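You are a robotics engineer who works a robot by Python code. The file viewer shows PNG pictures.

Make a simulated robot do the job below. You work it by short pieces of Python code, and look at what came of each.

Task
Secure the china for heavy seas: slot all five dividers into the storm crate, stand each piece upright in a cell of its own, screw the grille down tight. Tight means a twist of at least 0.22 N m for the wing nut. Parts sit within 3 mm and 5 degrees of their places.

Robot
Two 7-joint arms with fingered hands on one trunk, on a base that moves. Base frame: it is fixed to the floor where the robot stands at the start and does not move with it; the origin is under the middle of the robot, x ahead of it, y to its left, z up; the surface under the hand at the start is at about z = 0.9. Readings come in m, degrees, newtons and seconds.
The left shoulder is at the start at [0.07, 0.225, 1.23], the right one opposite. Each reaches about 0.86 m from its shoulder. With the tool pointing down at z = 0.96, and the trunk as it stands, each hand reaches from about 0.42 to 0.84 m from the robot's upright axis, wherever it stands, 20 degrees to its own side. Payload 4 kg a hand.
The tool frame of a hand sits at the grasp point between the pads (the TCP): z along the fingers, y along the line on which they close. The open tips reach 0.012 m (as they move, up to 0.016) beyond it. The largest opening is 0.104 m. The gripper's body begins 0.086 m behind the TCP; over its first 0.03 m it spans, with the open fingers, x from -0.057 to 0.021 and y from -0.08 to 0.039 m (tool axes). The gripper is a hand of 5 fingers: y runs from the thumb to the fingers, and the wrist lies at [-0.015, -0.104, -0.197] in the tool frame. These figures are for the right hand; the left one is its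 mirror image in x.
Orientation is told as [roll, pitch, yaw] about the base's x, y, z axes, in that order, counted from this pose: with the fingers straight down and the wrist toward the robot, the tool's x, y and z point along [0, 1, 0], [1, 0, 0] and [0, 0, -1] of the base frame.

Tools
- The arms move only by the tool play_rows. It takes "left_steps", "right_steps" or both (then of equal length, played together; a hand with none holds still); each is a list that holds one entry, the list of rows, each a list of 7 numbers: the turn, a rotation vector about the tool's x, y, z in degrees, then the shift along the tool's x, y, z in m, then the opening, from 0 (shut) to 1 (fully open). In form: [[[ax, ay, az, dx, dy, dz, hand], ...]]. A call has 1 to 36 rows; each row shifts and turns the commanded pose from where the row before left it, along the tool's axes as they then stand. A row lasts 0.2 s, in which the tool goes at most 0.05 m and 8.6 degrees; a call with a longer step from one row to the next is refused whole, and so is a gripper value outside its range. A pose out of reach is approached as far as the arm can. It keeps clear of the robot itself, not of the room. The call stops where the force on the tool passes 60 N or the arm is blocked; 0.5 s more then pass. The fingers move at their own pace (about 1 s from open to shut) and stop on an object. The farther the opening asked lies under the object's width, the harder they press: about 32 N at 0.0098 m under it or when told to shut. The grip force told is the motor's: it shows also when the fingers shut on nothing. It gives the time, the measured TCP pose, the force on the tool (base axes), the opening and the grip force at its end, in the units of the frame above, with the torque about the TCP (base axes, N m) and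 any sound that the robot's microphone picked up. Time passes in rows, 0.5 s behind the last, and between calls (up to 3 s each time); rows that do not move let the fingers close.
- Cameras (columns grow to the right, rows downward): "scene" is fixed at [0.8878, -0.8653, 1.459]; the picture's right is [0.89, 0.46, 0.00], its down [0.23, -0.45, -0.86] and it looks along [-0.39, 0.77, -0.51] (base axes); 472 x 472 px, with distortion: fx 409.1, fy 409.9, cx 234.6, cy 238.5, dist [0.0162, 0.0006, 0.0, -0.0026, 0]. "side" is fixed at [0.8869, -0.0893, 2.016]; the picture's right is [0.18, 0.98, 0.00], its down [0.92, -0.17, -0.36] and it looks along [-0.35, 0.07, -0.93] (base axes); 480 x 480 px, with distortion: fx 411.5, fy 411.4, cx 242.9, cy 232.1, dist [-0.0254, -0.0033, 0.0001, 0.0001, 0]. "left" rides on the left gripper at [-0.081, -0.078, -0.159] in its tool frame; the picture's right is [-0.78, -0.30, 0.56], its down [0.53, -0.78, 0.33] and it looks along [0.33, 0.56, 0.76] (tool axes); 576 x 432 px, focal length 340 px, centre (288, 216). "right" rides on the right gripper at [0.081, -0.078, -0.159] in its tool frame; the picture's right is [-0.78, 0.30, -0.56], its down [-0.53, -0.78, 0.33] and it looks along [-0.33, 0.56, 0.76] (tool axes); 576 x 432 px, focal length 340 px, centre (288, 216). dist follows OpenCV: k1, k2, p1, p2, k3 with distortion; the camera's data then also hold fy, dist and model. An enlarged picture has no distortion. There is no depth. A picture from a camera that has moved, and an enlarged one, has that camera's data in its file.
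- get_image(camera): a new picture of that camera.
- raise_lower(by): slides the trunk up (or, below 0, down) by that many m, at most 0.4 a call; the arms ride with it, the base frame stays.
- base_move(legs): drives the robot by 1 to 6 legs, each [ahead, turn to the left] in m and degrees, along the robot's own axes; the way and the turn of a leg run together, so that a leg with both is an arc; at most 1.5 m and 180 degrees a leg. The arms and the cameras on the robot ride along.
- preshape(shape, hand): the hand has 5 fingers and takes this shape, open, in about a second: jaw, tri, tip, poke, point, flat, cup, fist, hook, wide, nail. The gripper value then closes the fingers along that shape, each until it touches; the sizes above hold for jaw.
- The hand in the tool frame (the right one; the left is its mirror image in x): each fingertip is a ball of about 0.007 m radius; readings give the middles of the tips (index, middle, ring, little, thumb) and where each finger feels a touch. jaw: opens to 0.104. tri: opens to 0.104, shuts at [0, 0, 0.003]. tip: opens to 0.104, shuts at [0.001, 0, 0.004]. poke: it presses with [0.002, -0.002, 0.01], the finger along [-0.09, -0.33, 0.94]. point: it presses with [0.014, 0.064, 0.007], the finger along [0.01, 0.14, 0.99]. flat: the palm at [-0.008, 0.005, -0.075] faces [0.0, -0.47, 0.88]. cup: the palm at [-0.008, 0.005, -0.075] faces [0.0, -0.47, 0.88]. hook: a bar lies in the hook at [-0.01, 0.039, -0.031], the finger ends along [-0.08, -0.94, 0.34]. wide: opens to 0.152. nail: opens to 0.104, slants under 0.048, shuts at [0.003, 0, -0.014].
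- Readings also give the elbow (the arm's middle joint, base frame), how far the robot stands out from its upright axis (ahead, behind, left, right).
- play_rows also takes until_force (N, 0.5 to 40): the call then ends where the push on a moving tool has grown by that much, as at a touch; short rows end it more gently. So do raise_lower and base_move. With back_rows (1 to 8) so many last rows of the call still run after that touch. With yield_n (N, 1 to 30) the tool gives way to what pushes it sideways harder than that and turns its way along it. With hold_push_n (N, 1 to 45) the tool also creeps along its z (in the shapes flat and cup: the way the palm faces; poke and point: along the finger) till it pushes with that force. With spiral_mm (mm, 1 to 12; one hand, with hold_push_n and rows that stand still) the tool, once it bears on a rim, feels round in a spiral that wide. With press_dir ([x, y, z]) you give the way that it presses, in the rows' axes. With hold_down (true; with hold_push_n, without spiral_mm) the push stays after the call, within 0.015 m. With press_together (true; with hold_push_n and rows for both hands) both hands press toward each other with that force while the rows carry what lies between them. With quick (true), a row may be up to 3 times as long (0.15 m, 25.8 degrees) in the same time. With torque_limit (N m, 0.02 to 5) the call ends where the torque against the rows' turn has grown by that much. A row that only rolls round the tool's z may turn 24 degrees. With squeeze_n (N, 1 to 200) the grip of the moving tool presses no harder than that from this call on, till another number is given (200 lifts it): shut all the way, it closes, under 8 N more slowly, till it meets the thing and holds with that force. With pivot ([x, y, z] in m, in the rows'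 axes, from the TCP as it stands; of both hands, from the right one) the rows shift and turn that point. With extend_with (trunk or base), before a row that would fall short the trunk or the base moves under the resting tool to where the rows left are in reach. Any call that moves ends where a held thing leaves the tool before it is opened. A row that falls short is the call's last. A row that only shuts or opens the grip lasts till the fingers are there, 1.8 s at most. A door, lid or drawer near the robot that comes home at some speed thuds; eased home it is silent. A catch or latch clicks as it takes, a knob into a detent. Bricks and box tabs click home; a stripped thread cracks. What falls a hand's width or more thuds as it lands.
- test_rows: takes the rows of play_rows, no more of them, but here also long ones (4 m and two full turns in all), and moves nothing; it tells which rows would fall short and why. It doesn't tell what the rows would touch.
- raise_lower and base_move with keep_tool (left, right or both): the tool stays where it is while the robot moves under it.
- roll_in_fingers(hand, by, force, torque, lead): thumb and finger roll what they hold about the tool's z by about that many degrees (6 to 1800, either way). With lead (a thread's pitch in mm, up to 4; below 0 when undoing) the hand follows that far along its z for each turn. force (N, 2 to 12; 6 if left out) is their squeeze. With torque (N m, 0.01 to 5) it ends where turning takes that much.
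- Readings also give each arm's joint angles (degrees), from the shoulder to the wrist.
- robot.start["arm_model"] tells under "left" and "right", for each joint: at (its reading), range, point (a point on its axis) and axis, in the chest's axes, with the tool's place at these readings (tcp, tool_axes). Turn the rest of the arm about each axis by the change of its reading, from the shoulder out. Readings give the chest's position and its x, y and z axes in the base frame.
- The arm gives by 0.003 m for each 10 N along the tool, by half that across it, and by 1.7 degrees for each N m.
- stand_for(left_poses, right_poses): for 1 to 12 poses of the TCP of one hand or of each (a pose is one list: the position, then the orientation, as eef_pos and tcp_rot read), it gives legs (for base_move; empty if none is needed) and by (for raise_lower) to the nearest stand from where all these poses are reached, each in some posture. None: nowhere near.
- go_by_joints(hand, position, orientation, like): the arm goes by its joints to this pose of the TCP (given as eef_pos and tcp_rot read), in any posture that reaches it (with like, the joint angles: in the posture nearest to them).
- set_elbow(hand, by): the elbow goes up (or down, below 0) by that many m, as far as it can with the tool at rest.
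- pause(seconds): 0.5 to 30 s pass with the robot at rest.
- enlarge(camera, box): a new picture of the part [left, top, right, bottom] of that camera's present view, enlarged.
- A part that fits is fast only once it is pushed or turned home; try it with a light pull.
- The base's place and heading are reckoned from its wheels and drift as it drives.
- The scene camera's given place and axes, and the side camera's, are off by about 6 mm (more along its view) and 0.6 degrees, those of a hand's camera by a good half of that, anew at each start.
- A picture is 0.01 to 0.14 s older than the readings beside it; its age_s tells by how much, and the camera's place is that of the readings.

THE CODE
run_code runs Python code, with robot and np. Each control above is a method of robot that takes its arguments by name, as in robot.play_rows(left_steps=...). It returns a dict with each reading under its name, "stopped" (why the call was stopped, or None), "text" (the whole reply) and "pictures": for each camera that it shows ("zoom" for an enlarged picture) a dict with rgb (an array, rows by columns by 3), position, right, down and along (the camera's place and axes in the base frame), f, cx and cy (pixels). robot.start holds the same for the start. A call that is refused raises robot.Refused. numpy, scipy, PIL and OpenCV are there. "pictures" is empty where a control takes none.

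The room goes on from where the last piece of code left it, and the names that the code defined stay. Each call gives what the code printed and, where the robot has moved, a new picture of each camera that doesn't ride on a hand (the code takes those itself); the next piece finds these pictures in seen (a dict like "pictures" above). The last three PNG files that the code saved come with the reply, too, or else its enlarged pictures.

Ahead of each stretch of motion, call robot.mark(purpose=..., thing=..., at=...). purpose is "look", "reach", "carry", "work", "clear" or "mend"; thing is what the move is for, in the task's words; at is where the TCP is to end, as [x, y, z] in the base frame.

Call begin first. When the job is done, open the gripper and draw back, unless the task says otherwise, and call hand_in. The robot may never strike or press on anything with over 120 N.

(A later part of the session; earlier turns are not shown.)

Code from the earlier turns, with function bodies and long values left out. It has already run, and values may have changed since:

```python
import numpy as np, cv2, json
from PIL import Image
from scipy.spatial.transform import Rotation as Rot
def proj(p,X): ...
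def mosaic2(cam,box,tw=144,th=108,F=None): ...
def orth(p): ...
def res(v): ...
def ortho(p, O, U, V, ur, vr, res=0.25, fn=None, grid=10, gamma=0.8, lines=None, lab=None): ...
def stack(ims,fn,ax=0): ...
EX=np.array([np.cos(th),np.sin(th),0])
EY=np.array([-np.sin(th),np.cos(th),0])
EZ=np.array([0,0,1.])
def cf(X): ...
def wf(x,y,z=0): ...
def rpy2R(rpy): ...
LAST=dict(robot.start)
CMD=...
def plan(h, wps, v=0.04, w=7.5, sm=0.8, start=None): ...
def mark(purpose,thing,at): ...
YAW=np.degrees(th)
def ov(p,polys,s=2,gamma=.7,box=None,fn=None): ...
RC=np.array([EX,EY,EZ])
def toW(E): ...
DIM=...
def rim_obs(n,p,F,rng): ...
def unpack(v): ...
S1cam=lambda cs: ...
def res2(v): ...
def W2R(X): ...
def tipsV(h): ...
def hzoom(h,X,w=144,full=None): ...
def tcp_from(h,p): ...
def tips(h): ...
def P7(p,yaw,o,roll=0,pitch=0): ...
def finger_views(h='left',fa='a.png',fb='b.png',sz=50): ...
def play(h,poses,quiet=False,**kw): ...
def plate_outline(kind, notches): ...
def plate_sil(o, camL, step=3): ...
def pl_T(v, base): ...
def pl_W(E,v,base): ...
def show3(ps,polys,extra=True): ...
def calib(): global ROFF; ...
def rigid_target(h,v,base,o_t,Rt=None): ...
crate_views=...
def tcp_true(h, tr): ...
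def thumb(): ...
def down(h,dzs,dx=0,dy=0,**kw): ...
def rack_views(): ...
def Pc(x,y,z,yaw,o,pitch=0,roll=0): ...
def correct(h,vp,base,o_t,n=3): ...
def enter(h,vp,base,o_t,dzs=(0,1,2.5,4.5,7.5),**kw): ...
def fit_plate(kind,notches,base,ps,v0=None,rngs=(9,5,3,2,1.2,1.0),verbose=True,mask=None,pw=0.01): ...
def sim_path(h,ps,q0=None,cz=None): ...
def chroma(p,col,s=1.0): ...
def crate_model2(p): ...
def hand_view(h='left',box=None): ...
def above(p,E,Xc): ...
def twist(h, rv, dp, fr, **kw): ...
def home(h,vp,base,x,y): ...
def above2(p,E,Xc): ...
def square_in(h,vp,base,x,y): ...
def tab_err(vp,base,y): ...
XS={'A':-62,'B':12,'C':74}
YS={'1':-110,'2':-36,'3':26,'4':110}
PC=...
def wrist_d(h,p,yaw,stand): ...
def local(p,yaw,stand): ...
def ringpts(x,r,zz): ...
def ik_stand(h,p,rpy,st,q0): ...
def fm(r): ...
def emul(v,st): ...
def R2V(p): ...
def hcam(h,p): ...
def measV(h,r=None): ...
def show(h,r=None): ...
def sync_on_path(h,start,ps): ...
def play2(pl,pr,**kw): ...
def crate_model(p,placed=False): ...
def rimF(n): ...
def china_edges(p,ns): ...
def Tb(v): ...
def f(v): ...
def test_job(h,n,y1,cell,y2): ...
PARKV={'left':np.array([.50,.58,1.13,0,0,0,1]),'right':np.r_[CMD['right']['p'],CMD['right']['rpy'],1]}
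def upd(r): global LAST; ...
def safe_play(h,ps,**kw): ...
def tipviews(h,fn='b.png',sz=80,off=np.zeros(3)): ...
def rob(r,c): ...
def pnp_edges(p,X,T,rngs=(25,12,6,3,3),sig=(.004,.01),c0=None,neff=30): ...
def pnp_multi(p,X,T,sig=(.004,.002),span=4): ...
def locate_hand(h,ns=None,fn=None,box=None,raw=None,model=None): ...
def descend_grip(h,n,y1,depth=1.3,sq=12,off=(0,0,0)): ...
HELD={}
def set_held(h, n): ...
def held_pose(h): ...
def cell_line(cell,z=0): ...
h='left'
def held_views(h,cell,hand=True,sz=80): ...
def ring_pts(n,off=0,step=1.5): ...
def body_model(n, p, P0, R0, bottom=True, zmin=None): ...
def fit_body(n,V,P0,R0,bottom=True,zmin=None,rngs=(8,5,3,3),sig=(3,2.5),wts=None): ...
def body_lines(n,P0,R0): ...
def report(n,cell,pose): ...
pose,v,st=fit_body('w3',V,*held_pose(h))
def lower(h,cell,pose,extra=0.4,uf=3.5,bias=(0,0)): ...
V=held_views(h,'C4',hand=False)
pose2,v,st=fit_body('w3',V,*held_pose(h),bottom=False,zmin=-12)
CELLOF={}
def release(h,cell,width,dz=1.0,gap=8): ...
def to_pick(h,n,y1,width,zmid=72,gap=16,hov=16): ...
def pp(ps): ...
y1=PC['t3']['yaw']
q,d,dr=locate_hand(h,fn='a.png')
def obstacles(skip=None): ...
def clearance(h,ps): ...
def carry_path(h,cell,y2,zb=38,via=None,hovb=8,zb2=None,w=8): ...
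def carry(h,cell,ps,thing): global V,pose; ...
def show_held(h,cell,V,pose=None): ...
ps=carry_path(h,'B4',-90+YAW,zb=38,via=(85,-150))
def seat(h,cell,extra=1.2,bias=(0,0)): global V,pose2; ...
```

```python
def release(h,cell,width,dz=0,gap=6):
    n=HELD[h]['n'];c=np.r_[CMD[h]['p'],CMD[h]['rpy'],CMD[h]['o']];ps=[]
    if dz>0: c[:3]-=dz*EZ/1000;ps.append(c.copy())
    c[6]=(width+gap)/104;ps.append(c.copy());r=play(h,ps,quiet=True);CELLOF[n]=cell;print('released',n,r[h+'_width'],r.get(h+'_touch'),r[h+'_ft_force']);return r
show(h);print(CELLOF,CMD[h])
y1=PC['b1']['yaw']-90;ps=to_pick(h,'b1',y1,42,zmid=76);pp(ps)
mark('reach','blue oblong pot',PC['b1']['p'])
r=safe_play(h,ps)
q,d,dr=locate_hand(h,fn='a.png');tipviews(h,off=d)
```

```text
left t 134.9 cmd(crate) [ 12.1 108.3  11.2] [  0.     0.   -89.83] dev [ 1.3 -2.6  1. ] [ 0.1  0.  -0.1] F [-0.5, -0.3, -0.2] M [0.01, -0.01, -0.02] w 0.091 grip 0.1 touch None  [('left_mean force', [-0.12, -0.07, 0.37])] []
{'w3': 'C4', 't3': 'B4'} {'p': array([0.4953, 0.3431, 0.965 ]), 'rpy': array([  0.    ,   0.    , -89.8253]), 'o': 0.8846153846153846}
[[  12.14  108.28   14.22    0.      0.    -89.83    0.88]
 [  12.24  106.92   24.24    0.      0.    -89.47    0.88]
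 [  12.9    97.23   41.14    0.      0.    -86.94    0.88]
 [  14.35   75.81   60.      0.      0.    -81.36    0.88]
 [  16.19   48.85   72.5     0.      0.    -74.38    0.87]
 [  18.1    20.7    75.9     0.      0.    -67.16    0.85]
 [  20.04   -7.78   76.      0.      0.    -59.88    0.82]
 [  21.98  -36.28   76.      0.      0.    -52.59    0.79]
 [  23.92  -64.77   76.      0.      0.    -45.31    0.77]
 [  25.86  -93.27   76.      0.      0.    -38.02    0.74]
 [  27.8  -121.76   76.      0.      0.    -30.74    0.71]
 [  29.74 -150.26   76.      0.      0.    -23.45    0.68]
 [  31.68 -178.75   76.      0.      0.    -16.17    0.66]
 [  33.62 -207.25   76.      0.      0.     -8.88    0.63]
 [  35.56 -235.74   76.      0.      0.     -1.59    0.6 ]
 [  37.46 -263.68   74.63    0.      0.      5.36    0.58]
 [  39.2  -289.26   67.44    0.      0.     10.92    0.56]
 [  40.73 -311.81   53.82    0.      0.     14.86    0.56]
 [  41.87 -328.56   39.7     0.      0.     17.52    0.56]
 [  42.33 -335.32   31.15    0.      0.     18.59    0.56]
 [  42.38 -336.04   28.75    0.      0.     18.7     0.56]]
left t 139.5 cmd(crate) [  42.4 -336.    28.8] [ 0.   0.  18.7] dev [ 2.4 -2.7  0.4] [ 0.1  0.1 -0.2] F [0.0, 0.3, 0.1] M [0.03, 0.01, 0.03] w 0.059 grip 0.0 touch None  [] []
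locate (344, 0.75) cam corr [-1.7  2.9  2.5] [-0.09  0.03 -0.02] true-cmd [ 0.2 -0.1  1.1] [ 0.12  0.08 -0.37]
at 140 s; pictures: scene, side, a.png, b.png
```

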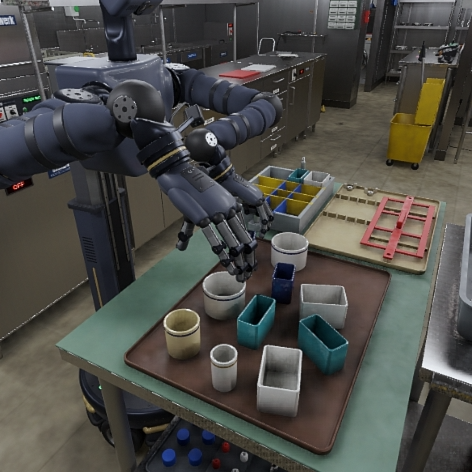

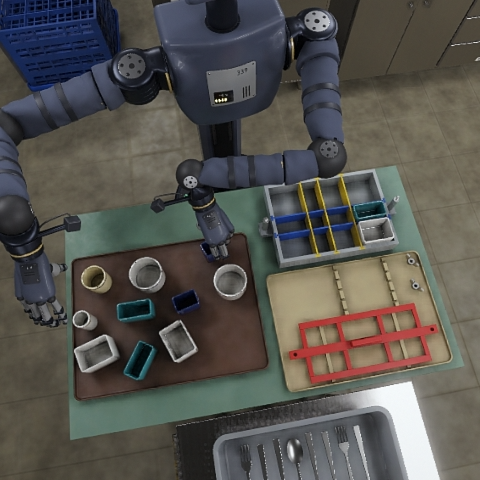

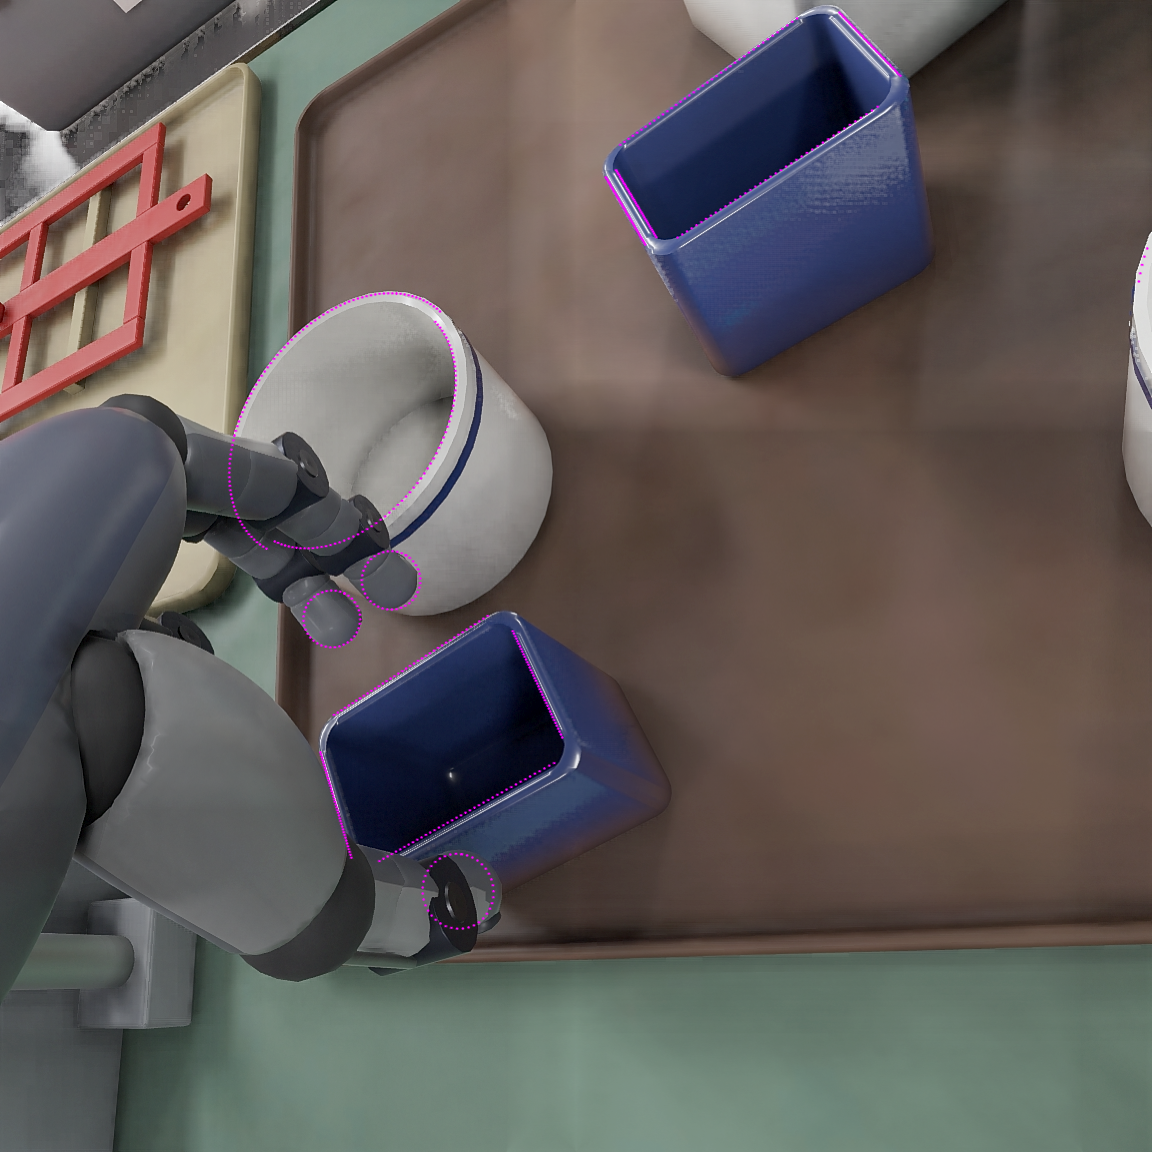

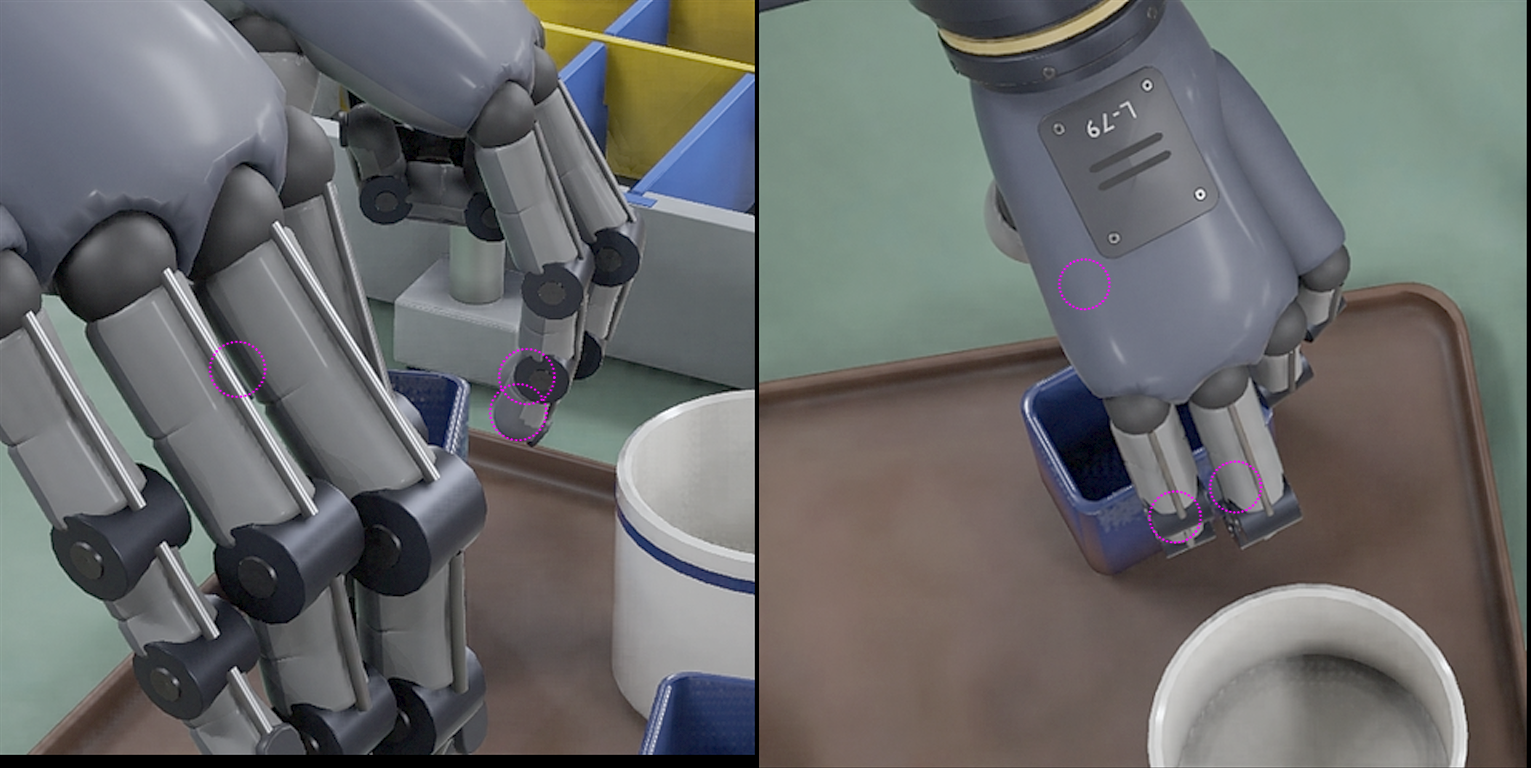

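```python
def gripped(r,h,k=3): return r is not None and sum(t is not None for t in (r.get(h+'_touch') or []))>=k
CMD[h]['p']+=d/1000
r=descend_grip(h,'b1',y1,depth=3)
if gripped(r,h):
    set_held(h,'b1');ps=carry_path(h,'B3',YAW,zb=38,via=(58,-175));cl=clearance(h,ps);print(cl)
    if min(v for k,v in cl.items() if k not in('crate','t3'))>12: carry(h,'B3',ps,'blue oblong pot into its crate cell')
```

```text
left t 142.2 cmd(crate) [  42.4 -336.     9.8] [ 0.   0.  18.7] dev [ 1.8 -1.2 -1.6] [0.3 0.1 0.3] F [0.2, -0.2, 0.3] M [0.0, -0.01, -0.01] w 0.0386 grip 11.7 touch [[-0.0082, 0.0206, 0.004], [0.009, 0.0206, 0.0038], None, None, [0.0002, -0.023, 0.0029]]  [('left_mean force', [0.04, -0.07, 0.16])] []
[[-0.0092, 0.0253, 0.0045], [0.0099, 0.0255, 0.0034], [0.025, -0.0072, -0.0568], [0.0357, -0.0079, -0.0636], [0.0003, -0.0289, 0.003]]
{'crate': 8.7, 't3': 10.0, 'w3': 17.1, 'stud-': 18.6, 'big2': 36.0}
{'crate': 8.7, 't3': 10.0, 'w3': 17.1, 'stud-': 18.6, 'big2': 36.0}
left t 146.2 cmd(crate) [12. 26. 67.] [ 0.    0.   -0.83] dev [0.7 0.6 1.2] [ 0.1 -0.   0.2] F [-1.0, 1.0, -1.1] M [0.01, 0.0, 0.02] w 0.0364 grip 12.3 touch [[-0.0086, 0.0196, 0.0034], [0.0097, 0.0199, 0.0037], None, None, [0.0003, -0.0234, 0.0028]]  [] []
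hand cam corr [-0.7  0.1  1.4] [ 0.01 -0.01  0.03] (549, 0.72)
[-0.36  1.19  1.69 -0.6   0.34 -0.22] [(131, 196), (160, 249), (158, 186)]
b1 B3 top off [-0.4  1.2] z 71.7 bottom off [-0.7  0.5] z 9.7 yaw off -0.22
b1 B3 top off [-0.5  1.4] z 71.1 bottom off [-1.2  0.9] z 9.2 yaw off -0.27
b1 B3 top off [0.3 1.8] z 69.7 bottom off [-0.1  0.8] z 7.7 yaw off 0.11
at 146 s; pictures: scene, side, a.png
```

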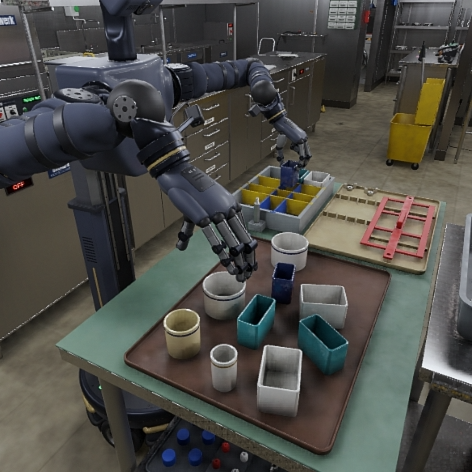

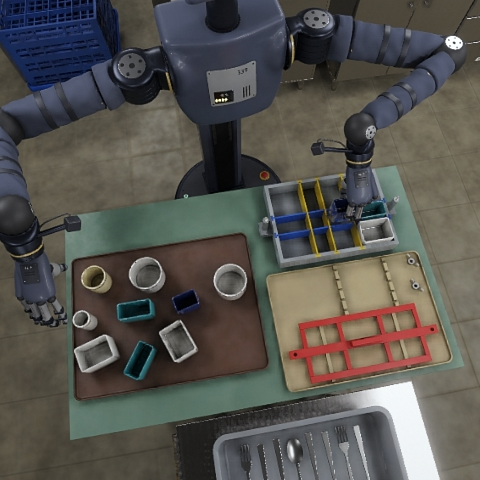

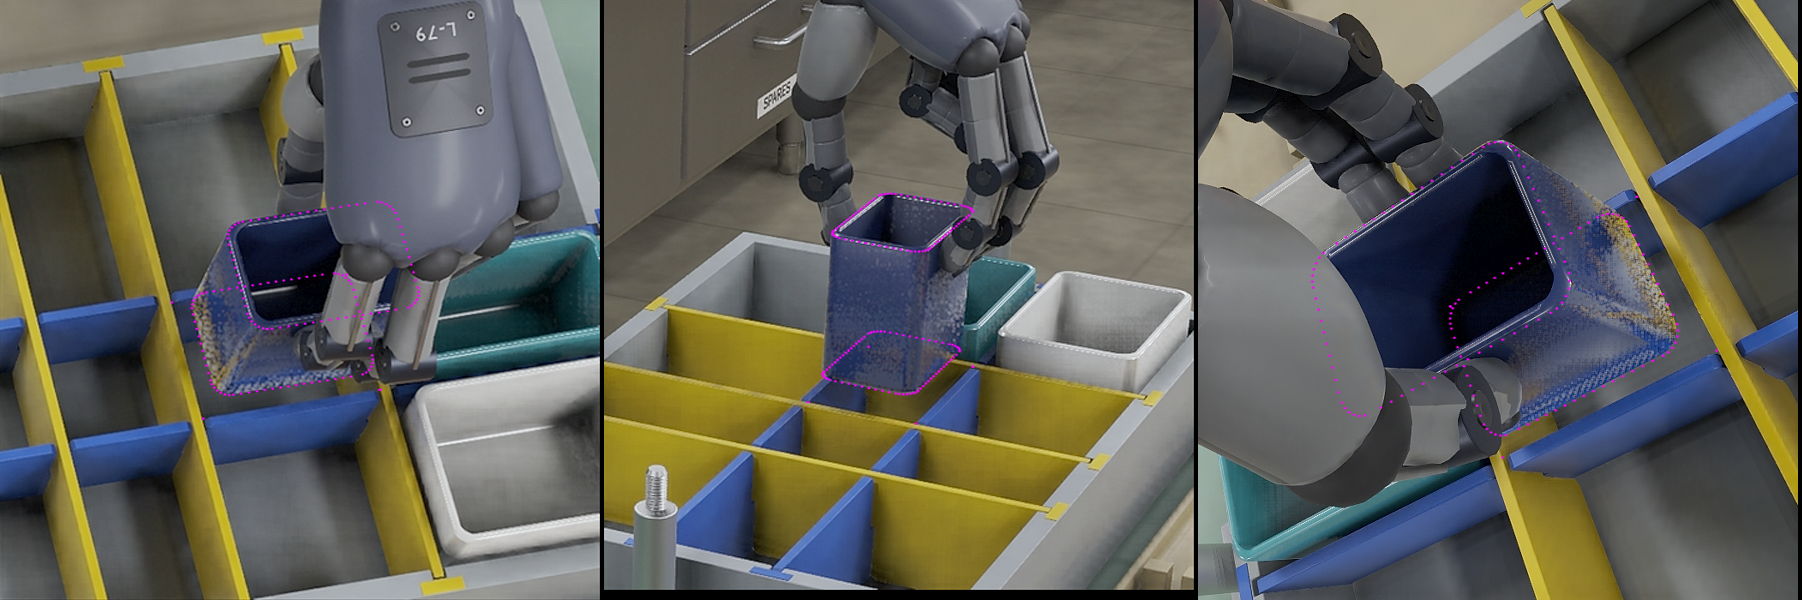

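```python
r,o=seat(h,'B3',extra=0.8)
```

```text
b1 B3 top off [-0.4  1.2] z 71.7 bottom off [-0.7  0.5] z 9.7 yaw off -0.22
left t 149.2 cmd(crate) [12.6 25.2 11.5] [ 0.    0.   -0.61] dev [ 2.8 -1.8  1. ] [ 0.1 -0.1 -0.1] F [0.6, 0.0, 0.5] M [0.02, -0.05, 0.0] w 0.0364 grip 12.3 touch [[-0.0087, 0.0202, 0.0038], [0.009, 0.0201, 0.0039], None, None, [-0.001, -0.0223, 0.0026]]  [] []
went down 55.5 of 55.5
[ 2.02 -1.89  2.    0.32  0.27 -0.36] [(79, 95), (96, 112)]
b1 B3 top off [ 2.7 -2.6] z 16.5 bottom off [ 2.4 -2.3] z -45.5 yaw off -0.14
at 149 s; pictures: scene, side, a.png
```

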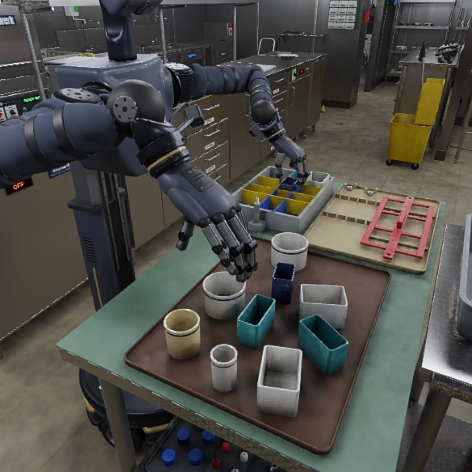

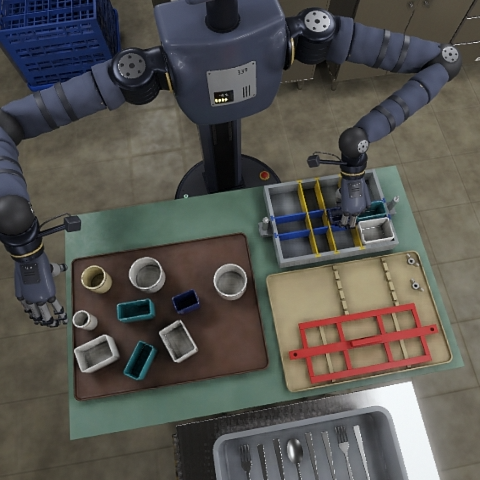

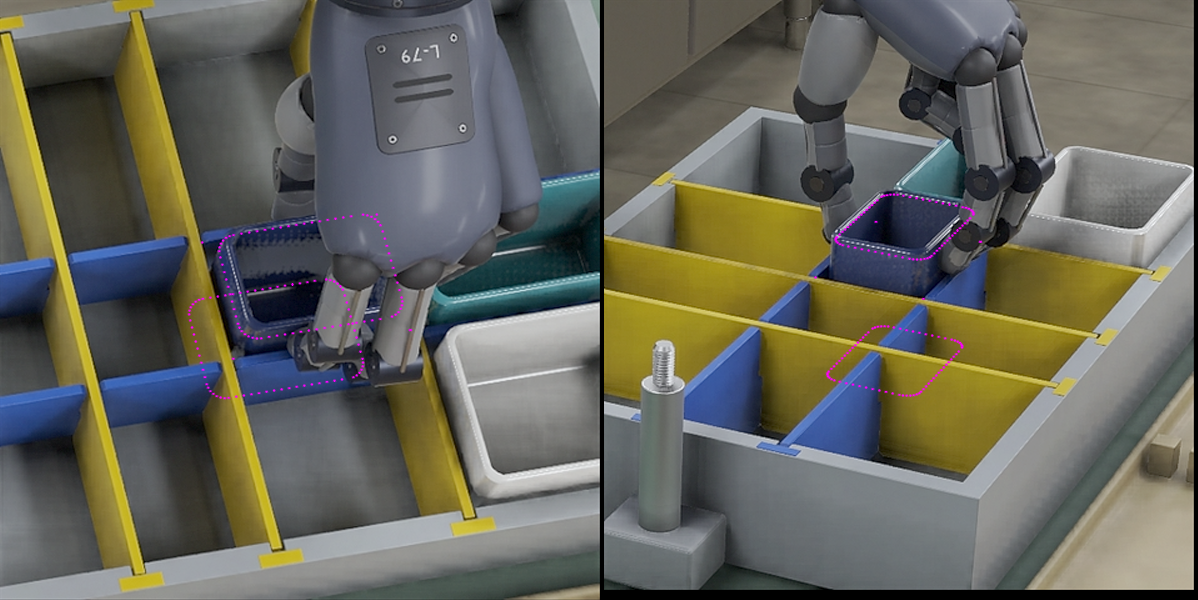

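```python
V=held_views(h,'B3');P0,R0=held_pose(h);P0=wf(XS['B'],YS['3'],17)
for dx,dy in((0,0),(2,-2),(-1,1)):
  for sub in([0,1,2],[2]):
    po,v,st=fit_body('b1',[V[i] for i in sub],P0+(dx*EX+dy*EY)/1000,R0,bottom=False,zmin=-14,sig=(3,.5),rngs=(4,3,3));print(sub,st,end=' ');report('b1','B3',po)
po,v,st=fit_body('b1',V,P0,R0,bottom=False,zmin=-14,sig=(3,.5),rngs=(4,3,3));show_held(h,'B3',V,po)
ims=[ortho(p,wf(XS['B'],YS['3'],17),EY,EX,(-45,45),(-35,35),.15,lines=[ring_pts('b1')[0]]if 0 else [[(-31,-21),(31,-21),(31,21),(-31,21),(-31,-21)]]) for p in V];stack(ims,'b.png',1);
```

```text
hand cam corr [-1.4  1.3  0.8] [0.02 0.01 0.01] (387, 0.65)
[0, 1, 2] [(52, 81), (92, 113), (85, 95)] b1 B3 top off [ 0.1 -0.2] z 16.8 bottom off [-0.  -1.3] z -45.2 yaw off 0.25
[2] [(72, 96)] b1 B3 top off [0.7 0.4] z 15.4 bottom off [0.6 0.1] z -46.6 yaw off 0.27
[0, 1, 2] [(64, 92), (104, 123), (54, 72)] b1 B3 top off [ 2.  -0.9] z 15.5 bottom off [ 1.4 -0.6] z -46.5 yaw off 0.18
[2] [(73, 94)] b1 B3 top off [ 0.3 -1.2] z 16.6 bottom off [ 0.3 -1.2] z -45.4 yaw off 0.3
[0, 1, 2] [(52, 78), (90, 115), (82, 95)] b1 B3 top off [ 0.1 -0.2] z 16.7 bottom off [-0.1 -1.2] z -45.3 yaw off 0.25
[2] [(71, 84)] b1 B3 top off [-1.2 -0.3] z 17.3 bottom off [-1.2 -0.2] z -44.7 yaw off 0.01
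at 149 s; pictures: a.png, b.png
```

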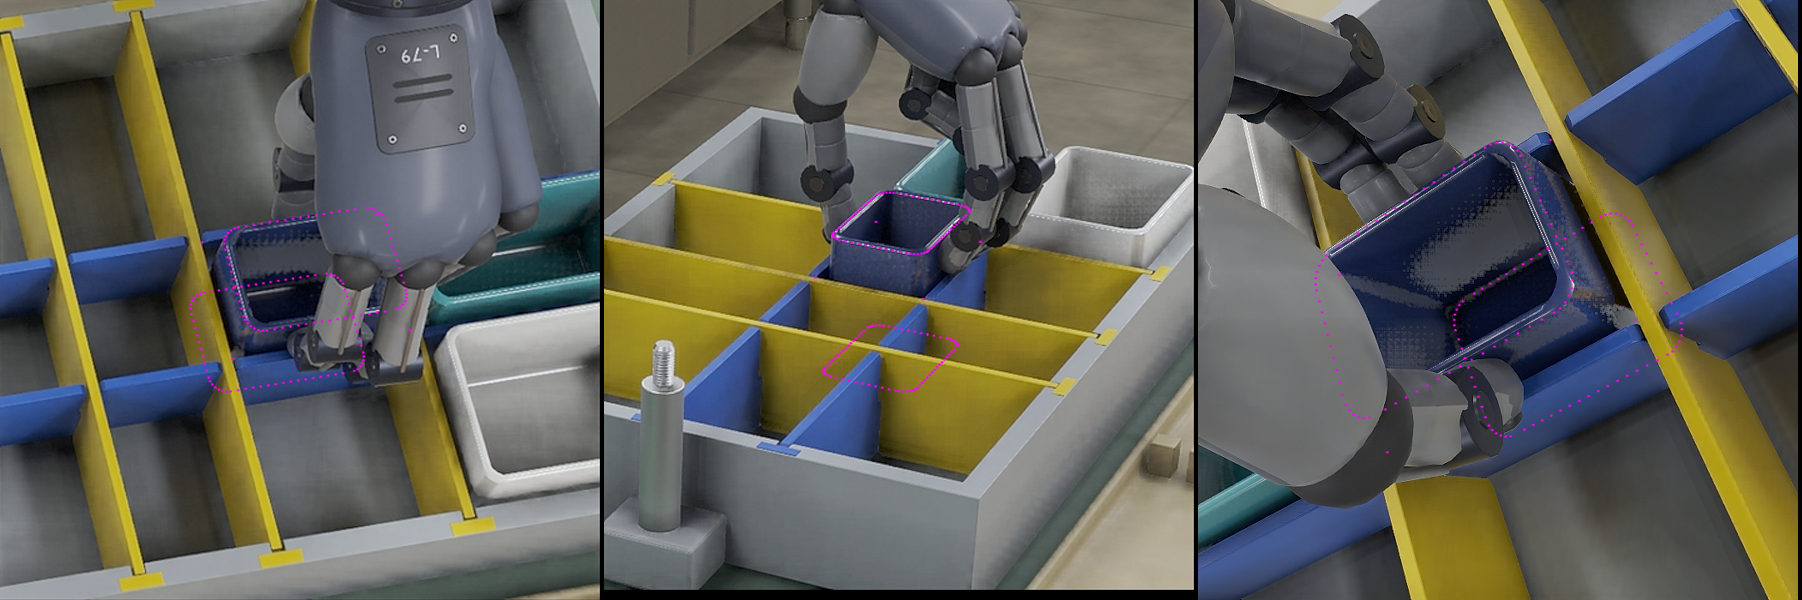

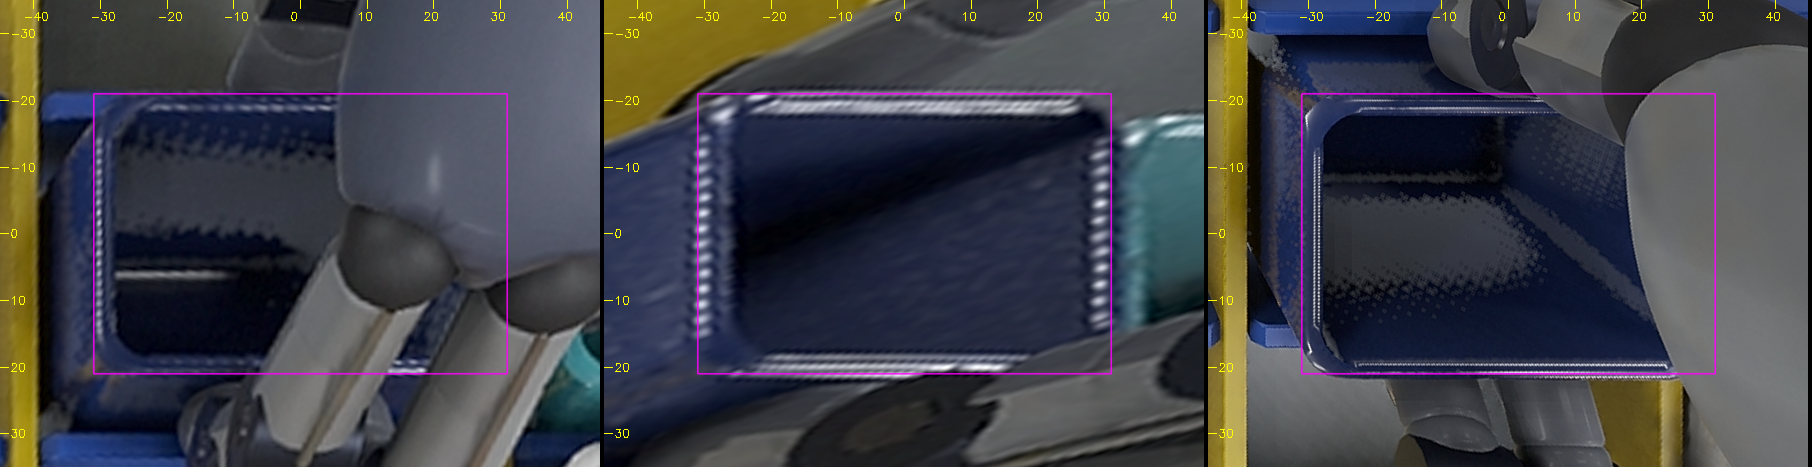

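```python
def seat(h,cell,extra=0.9,bias=(0,0)):
    global V,pose2
    n=HELD[h]['n'];r=lower(h,cell,pose,extra=extra,bias=bias);V=held_views(h,cell);check_cell(n,cell,V,held_pose(h)[1]);return r
def check_cell(n,cell,V,R0=None,fn='a.png'):
    global pose2
    a,b,H=DIM[n];P0=wf(XS[cell[0]],YS[cell[1]],H-45);sx={'A':43,'B':21,'C':31}[cell[0]];sy={'1':43,'2':21,'3':31,'4':43}[cell[1]]
    Rz=Rot.from_euler('z',YAW+(0 if sx>=sy else 90),degrees=True).as_matrix()
    pose2,v,st=fit_body(n,V,P0,Rz,bottom=False,zmin=-12,sig=(2,.3),rngs=(4,3,3));print(st,end=' ');report(n,cell,pose2)
    t=np.linspace(0,2*np.pi,80);ln=[np.c_[a*np.cos(t),a*np.sin(t)]] if a==b else [[(-sy,-sx),(sy,-sx),(sy,sx),(-sy,sx),(-sy,-sx)]]
    stack([ortho(p,P0,EY,EX,(-sy-14,sy+14),(-sx-14,sx+14),.2,lines=ln) for p in V],fn,1)
r=release(h,'B3',42)
c=cf(CMD[h]['p']);pk=PARKV['left'];print(pk,cf(pk[:3]))
ps=plan(h,[(wf(c[0],c[1],c[2]+26),None,None,.016),(wf(c[0],c[1]+50,100),None,None,.035),(pk[:3],pk[3:6],None,.045)]);pp(ps)
mark('clear','blue oblong pot',pk[:3]);r=safe_play(h,ps)
h='right';y1=PC['t2']['yaw']-90;a=cf(PC['t2']['p']);c=cf(CMD[h]['p'])
ps=plan(h,[(wf(a[0]-3,a[1]-15,a[2]+75),[0,0,y1],58/104,.035),(wf(a[0],a[1],a[2]+26),None,None,.025),(wf(a[0],a[1],a[2]+16),None,None,.012)]);pp(ps)
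mark('reach','teal oblong dish',PC['t2']['p'])
upd(robot.preshape(shape='tri',hand='right'));CMD[h]['o']=1.
r=safe_play(h,ps)
q,d,dr=locate_hand(h,fn='a.png');tipviews(h,off=d)
```

```text
released b1 0.0481 None [-1.0, -0.1, 0.3]
[0.5  0.58 1.13 0.   0.   0.   1.  ] [ 13.4069 345.1794 176.2   ]
[[ 12.62  25.24  14.48   0.     0.    -0.61   0.46]
 [ 12.62  25.93  24.42   0.     0.    -0.61   0.46]
 [ 12.62  32.36  42.31   0.     0.    -0.61   0.46]
 [ 12.62  48.39  65.91   0.     0.    -0.61   0.46]
 [ 12.64  72.55  89.64   0.     0.    -0.59   0.46]
 [ 12.71 105.97 107.33   0.     0.    -0.54   0.46]
 [ 12.82 146.4  120.09   0.     0.    -0.45   0.46]
 [ 12.95 188.2  131.89   0.     0.    -0.36   0.46]
 [ 13.07 229.99 143.68   0.     0.    -0.26   0.46]
 [ 13.19 271.78 155.48   0.     0.    -0.17   0.46]
 [ 13.31 311.21 166.61   0.     0.    -0.08   0.46]
 [ 13.38 337.13 173.93   0.     0.    -0.02   0.46]
 [ 13.41 345.18 176.2    0.     0.     0.     0.46]]
left t 152.3 cmd(crate) [12.6 25.2 11.5] [ 0.    0.   -0.61] dev [  7.4  18.8 -28. ] [ 2.8 -4.5 -2. ] F [-10.8, 5.6, 13.7] M [0.31, -0.35, 0.04] w 0.0584 grip 0.1 touch [None, None, [0.0301, 0.0246, -0.028], None, [0.0001, -0.0353, 0.0033]] | STOP stopped in row 6 (left hand): the force on the tool passed its limit at 66 N (the readings are from after the stop); the commanded pose is now the measured one [] []
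[[ 158.4  -667.52  177.31   -0.01   -0.02   -3.67    0.98]
 [ 161.29 -651.14  160.31   -0.     -0.01   -3.12    0.9 ]
 [ 165.51 -627.28  135.53   -0.     -0.01   -2.31    0.79]
 [ 169.83 -602.83  109.86   -0.     -0.     -1.49    0.68]
 [ 173.47 -582.48   84.47   -0.     -0.     -0.87    0.59]
 [ 175.73 -570.42   59.85   -0.     -0.     -0.64    0.56]
 [ 176.9  -564.49   38.87    0.      0.     -0.62    0.56]
 [ 177.31 -562.45   27.4     0.      0.     -0.62    0.56]
 [ 177.34 -562.3    24.63    0.      0.     -0.62    0.56]]
right t 156.4 cmd(crate) [ 177.3 -562.3   24.6] [ 0.    0.   -0.62] dev [-27.3  -0.  319.1] [-0.1 -0.1 -6.7] F [0.0, 0.5, -0.1] M [0.06, 0.04, -0.02] w 0.0582 grip 0.2 touch None  [] []
locate (1171, 0.44) cam corr [0.4 1.2 0.4] [-0.02  0.    0.07] true-cmd [-29.2   2.1 316.1] [ 13.33 179.29  -0.19]
at 156 s; hardest force stop 66 N; pictures: scene, side, a.png, b.png
```

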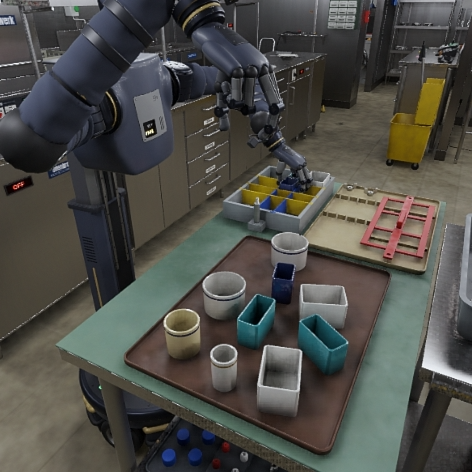

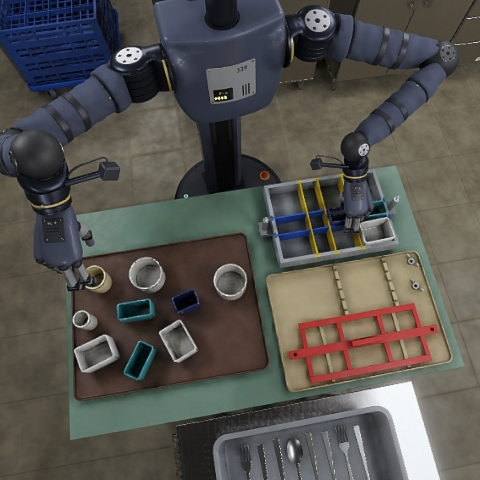

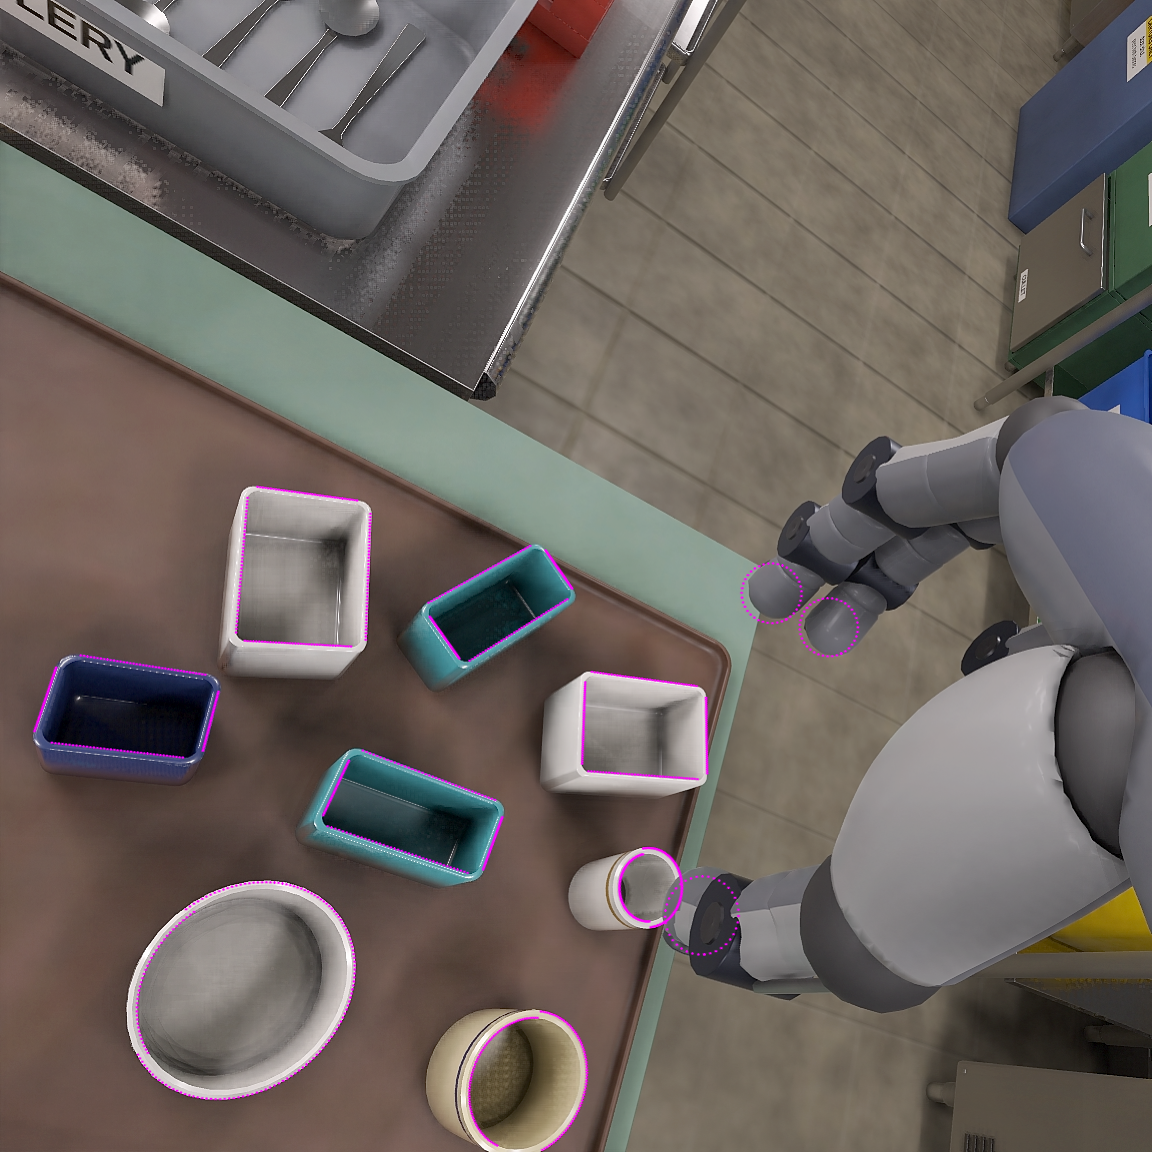

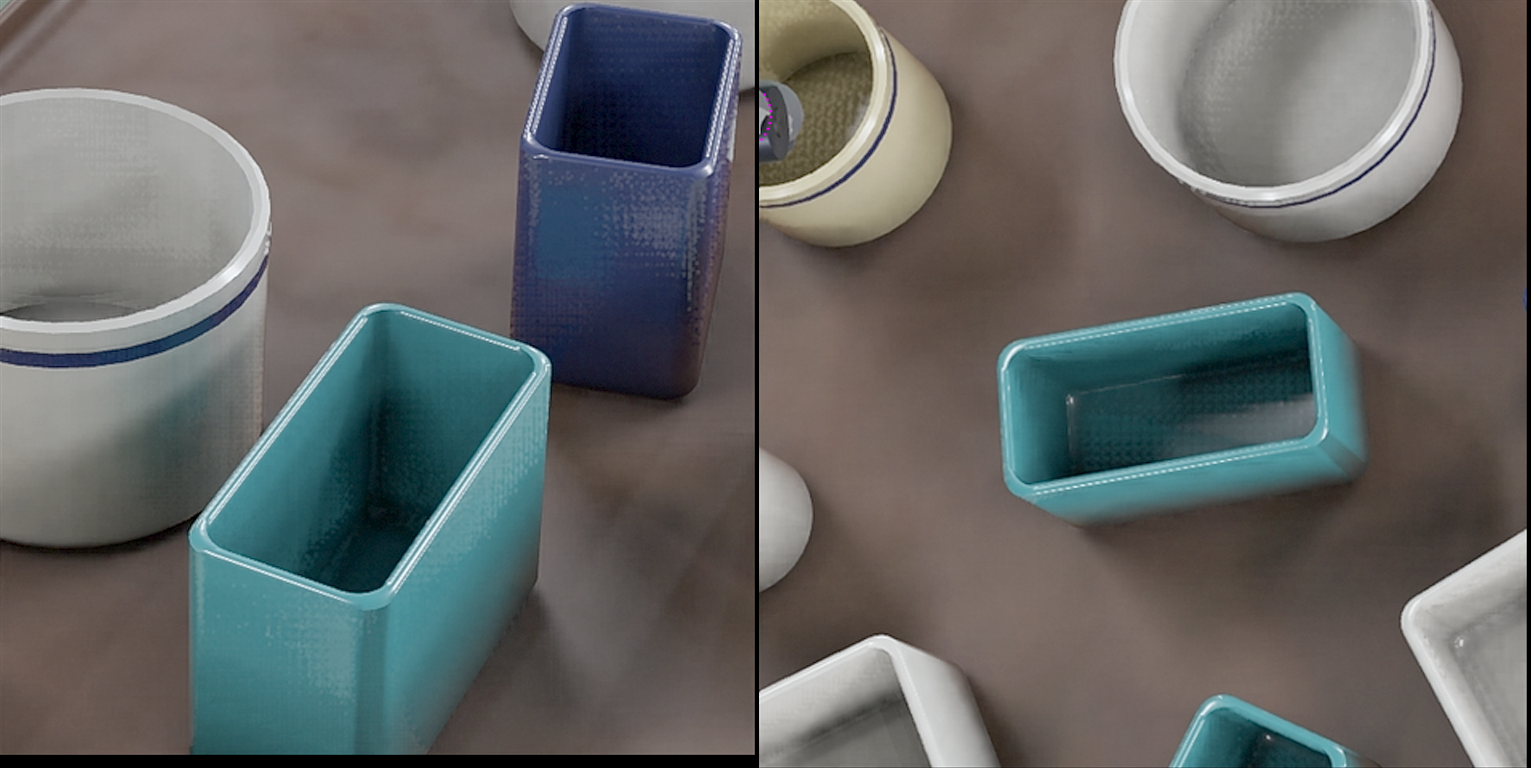

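```python
import types,dis
print('R0 now',R0.round(2))
def gl(code):
    s={i.argval for i in dis.get_instructions(code) if i.opname=='LOAD_GLOBAL'}
    for k in code.co_consts:
        if isinstance(k,types.CodeType): s|=gl(k)
    return s
use={}
for k,f in list(globals().items()):
    if isinstance(f,types.FunctionType) and f.__globals__ is globals():
        for g in gl(f.__code__):
            if g in globals() and not callable(globals()[g]) and not isinstance(globals()[g],types.ModuleType): use.setdefault(g,[]).append(k)
for g,fs in use.items(): print(g,type(globals()[g]).__name__,fs[:6])
print(LAST['text'])
```

```text
R0 now [[ 0.01 -1.    0.  ]
 [ 1.    0.01  0.  ]
 [ 0.    0.    1.  ]]
robot Robot ['zoom', 'grab', 'mosaic', 'mosaic2', 'test', 'play']
PIC dict ['zoom', 'grab', 'up', 'res', 'look', 'unpack']
OBS dict ['res', 'res2']
cams str ['res']
sig dict ['res']
names list ['res', 'res2']
CO ndarray ['cf', 'wf', 'toW', 'handcam', 'pl_W', 'R2V']
EZ ndarray ['cf', 'wf', 'down', 'enter', 'home', 'square_in']
EX ndarray ['cf', 'wf', 'down', 'lower', 'check_cell']
EY ndarray ['cf', 'wf', 'down', 'lower', 'check_cell']
_G dict ['smooth']
PIECES dict ['fit_piece']
R0 ndarray ['rpy2R', 'R2rpy']
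AM dict ['fk', 'ik', 'ik_stand']
LAST dict ['upd', 'meas', 'show', 'tips', 'sim_path', 'measV']
LOG list ['upd']
CMD dict ['show', 'poses2rows', 'plan', 'resync', 'play', 'tips']
CAM dict ['fixcam', 'look']
KEY dict ['fixcam', 'look']
RAW dict ['look']
RC ndarray ['toW', 'pl_W', 'rigid_target', 'twist', 'carry_path']
old dict ['f']
a0 ndarray ['f']
b1 ndarray ['f']
b0 ndarray ['f']
b2 ndarray ['f']
a2 ndarray ['f']
a1 ndarray ['f']
DIM dict ['rim_model', 'res2', 'rimF', 'body_lines', 'ring_pts', 'body_model']
EO dict ['res2']
HE dict ['hcam', 'calib', 'tcp_true']
RO4 ndarray ['hcam', 'R2V', 'measV']
ROFF ndarray ['W2R', 'tipsV', 'rigid_target']
MOUNT dict ['tcp_from']
VIEWS dict ['crate_views', 'calib', 'hand_view']
XC ndarray ['show3']
CR ndarray ['crate_model']
V list ['thumb', 'carry', 'seat']
PLACED list ['crate_model2', '_cm2']
PARKV dict ['test_job']
XS dict ['test_job', 'cell_line', 'report', 'obstacles', 'carry_path', 'carry']
YS dict ['test_job', 'cell_line', 'report', 'obstacles', 'carry_path', 'carry']
PC dict ['test_job', 'rimF', 'descend_grip', 'set_held', 'to_pick', 'obstacles']
LEFT set ['locate_hand', 'set_held', 'obstacles']
HELD dict ['set_held', 'held_pose', 'held_views', 'show_held', 'lower', 'release']
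YAW float64 ['report', 'obstacles', 'check_cell']
CELLOF dict ['release', 'obstacles']
pose tuple ['carry', 'seat']
pose2 tuple ['check_cell']
time: 156.4
left_eef_pos: [0.4934, 0.2805, 0.9373]
left_tcp_rot: [2.6, -3.6, -3.2]
left_ft_force: [-14.1, 2.4, 12.5]
left_moment: [0.45, -0.11, -0.15]
left_width: 0.0516
left_grip_force: 0.0
left_shape: tri
left_fingertips: [[-0.0087, 0.0332, 0.0038], [0.0092, 0.0327, 0.0042], [0.0252, -0.0067, -0.0547], [0.0374, -0.0076, -0.0627], [0.0005, -0.0366, 0.003]]
left_touch: [-, -, [0.0283, 0.0172, -0.0287], -, [0.0013, -0.0313, 0.0032]]
left_joint angles: [77.3, 67.8, -99.7, 131.3, 31.9, -61.2, 71.0]
left_elbow: [0.2133, 0.5443, 1.201]
right_eef_pos: [0.6182, -0.3293, 1.2986]
right_tcp_rot: [-0.1, -0.1, -7.3]
right_ft_force: [0.0, 0.5, -0.1]
right_moment: [0.06, 0.04, -0.02]
right_width: 0.0582
right_grip_force: 0.2
right_shape: tri
right_fingertips: [[0.0089, 0.0352, 0.0046], [-0.0084, 0.0364, 0.0045], [-0.0247, -0.0068, -0.0543], [-0.0362, -0.0079, -0.0627], [-0.0001, -0.0377, 0.0024]]
right_joint angles: [100.4, 61.4, -55.2, 95.4, -108.4, 106.4, -142.3]
right_elbow: [0.3473, -0.4794, 1.2794]
right joints allow a turn about the tool's z of: [100.0, -30.0]
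trunk travel left (down, up): [-0.73, 0.21]
robot x, y, heading: [0.058, 0.004, 5.9]
stands out: [0.588, 0.27, 0.59, 0.582]
chest position: [0.0553, 0.0007, 1.2352]
chest axes: [[0.9949, 0.1004, 0.0033], [-0.1004, 0.9949, 0.0], [-0.0033, -0.0004, 1.0]]
stops so far: 1, the hardest at 66 N
at 156 s; pictures: none, as the robot has not moved
```

```python
def rpy2R(rpy): return Rot.from_euler('xyz',rpy,degrees=True).as_matrix()@np.array([[0,1,0],[1,0,0],[0,0,-1.]])
def R2rpy(Rt): return Rot.from_matrix(Rt@np.array([[0,1,0],[1,0,0],[0,0,-1.]]).T).as_euler('xyz',degrees=True)
R0=np.array([[0,1,0],[1,0,0],[0,0,-1.]])
import copy
_CONST={k:copy.deepcopy(globals()[k]) for k in('CO','EX','EY','EZ','RC','YAW','RO4','ROFF')}
print({k:np.round(v,4).tolist() for k,v in _CONST.items()})
for hh in('left','right'):
    pm,Rr=measV(hh);print(hh,cf(pm).round(1),R2rpy(Rr).round(2))
cv=crate_views(hand=False)
Image.fromarray(cv[0]['rgb']).save('a.png');Image.fromarray(cv[1]['rgb']).save('b.png')
rawL=orth(mosaic2('left',[144,0,576,432],216,162));Image.fromarray(rawL['rgb']).save('c.png')
```

```text
{'CO': [0.4816, 0.2351, 0.9538], 'EX': [0.9999, -0.0145, 0.0], 'EY': [0.0145, 0.9999, 0.0], 'EZ': [0.0, 0.0, 1.0], 'RC': [[0.9999, -0.0145, 0.0], [0.0145, 0.9999, 0.0], [0.0, 0.0, 1.0]], 'YAW': -0.83, 'RO4': [0.0053, -0.0005, -0.0011, 0.0], 'ROFF': [0.0, 0.0, 0.0, 0.0]}
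left [ 16.4  45.2 -17.6] [ 2.6 -3.6 -3.2]
right [ 150.  -562.7  343.7] [-0.1 -0.1 -7.3]
at 156 s; pictures: a.png, b.png, c.png
```

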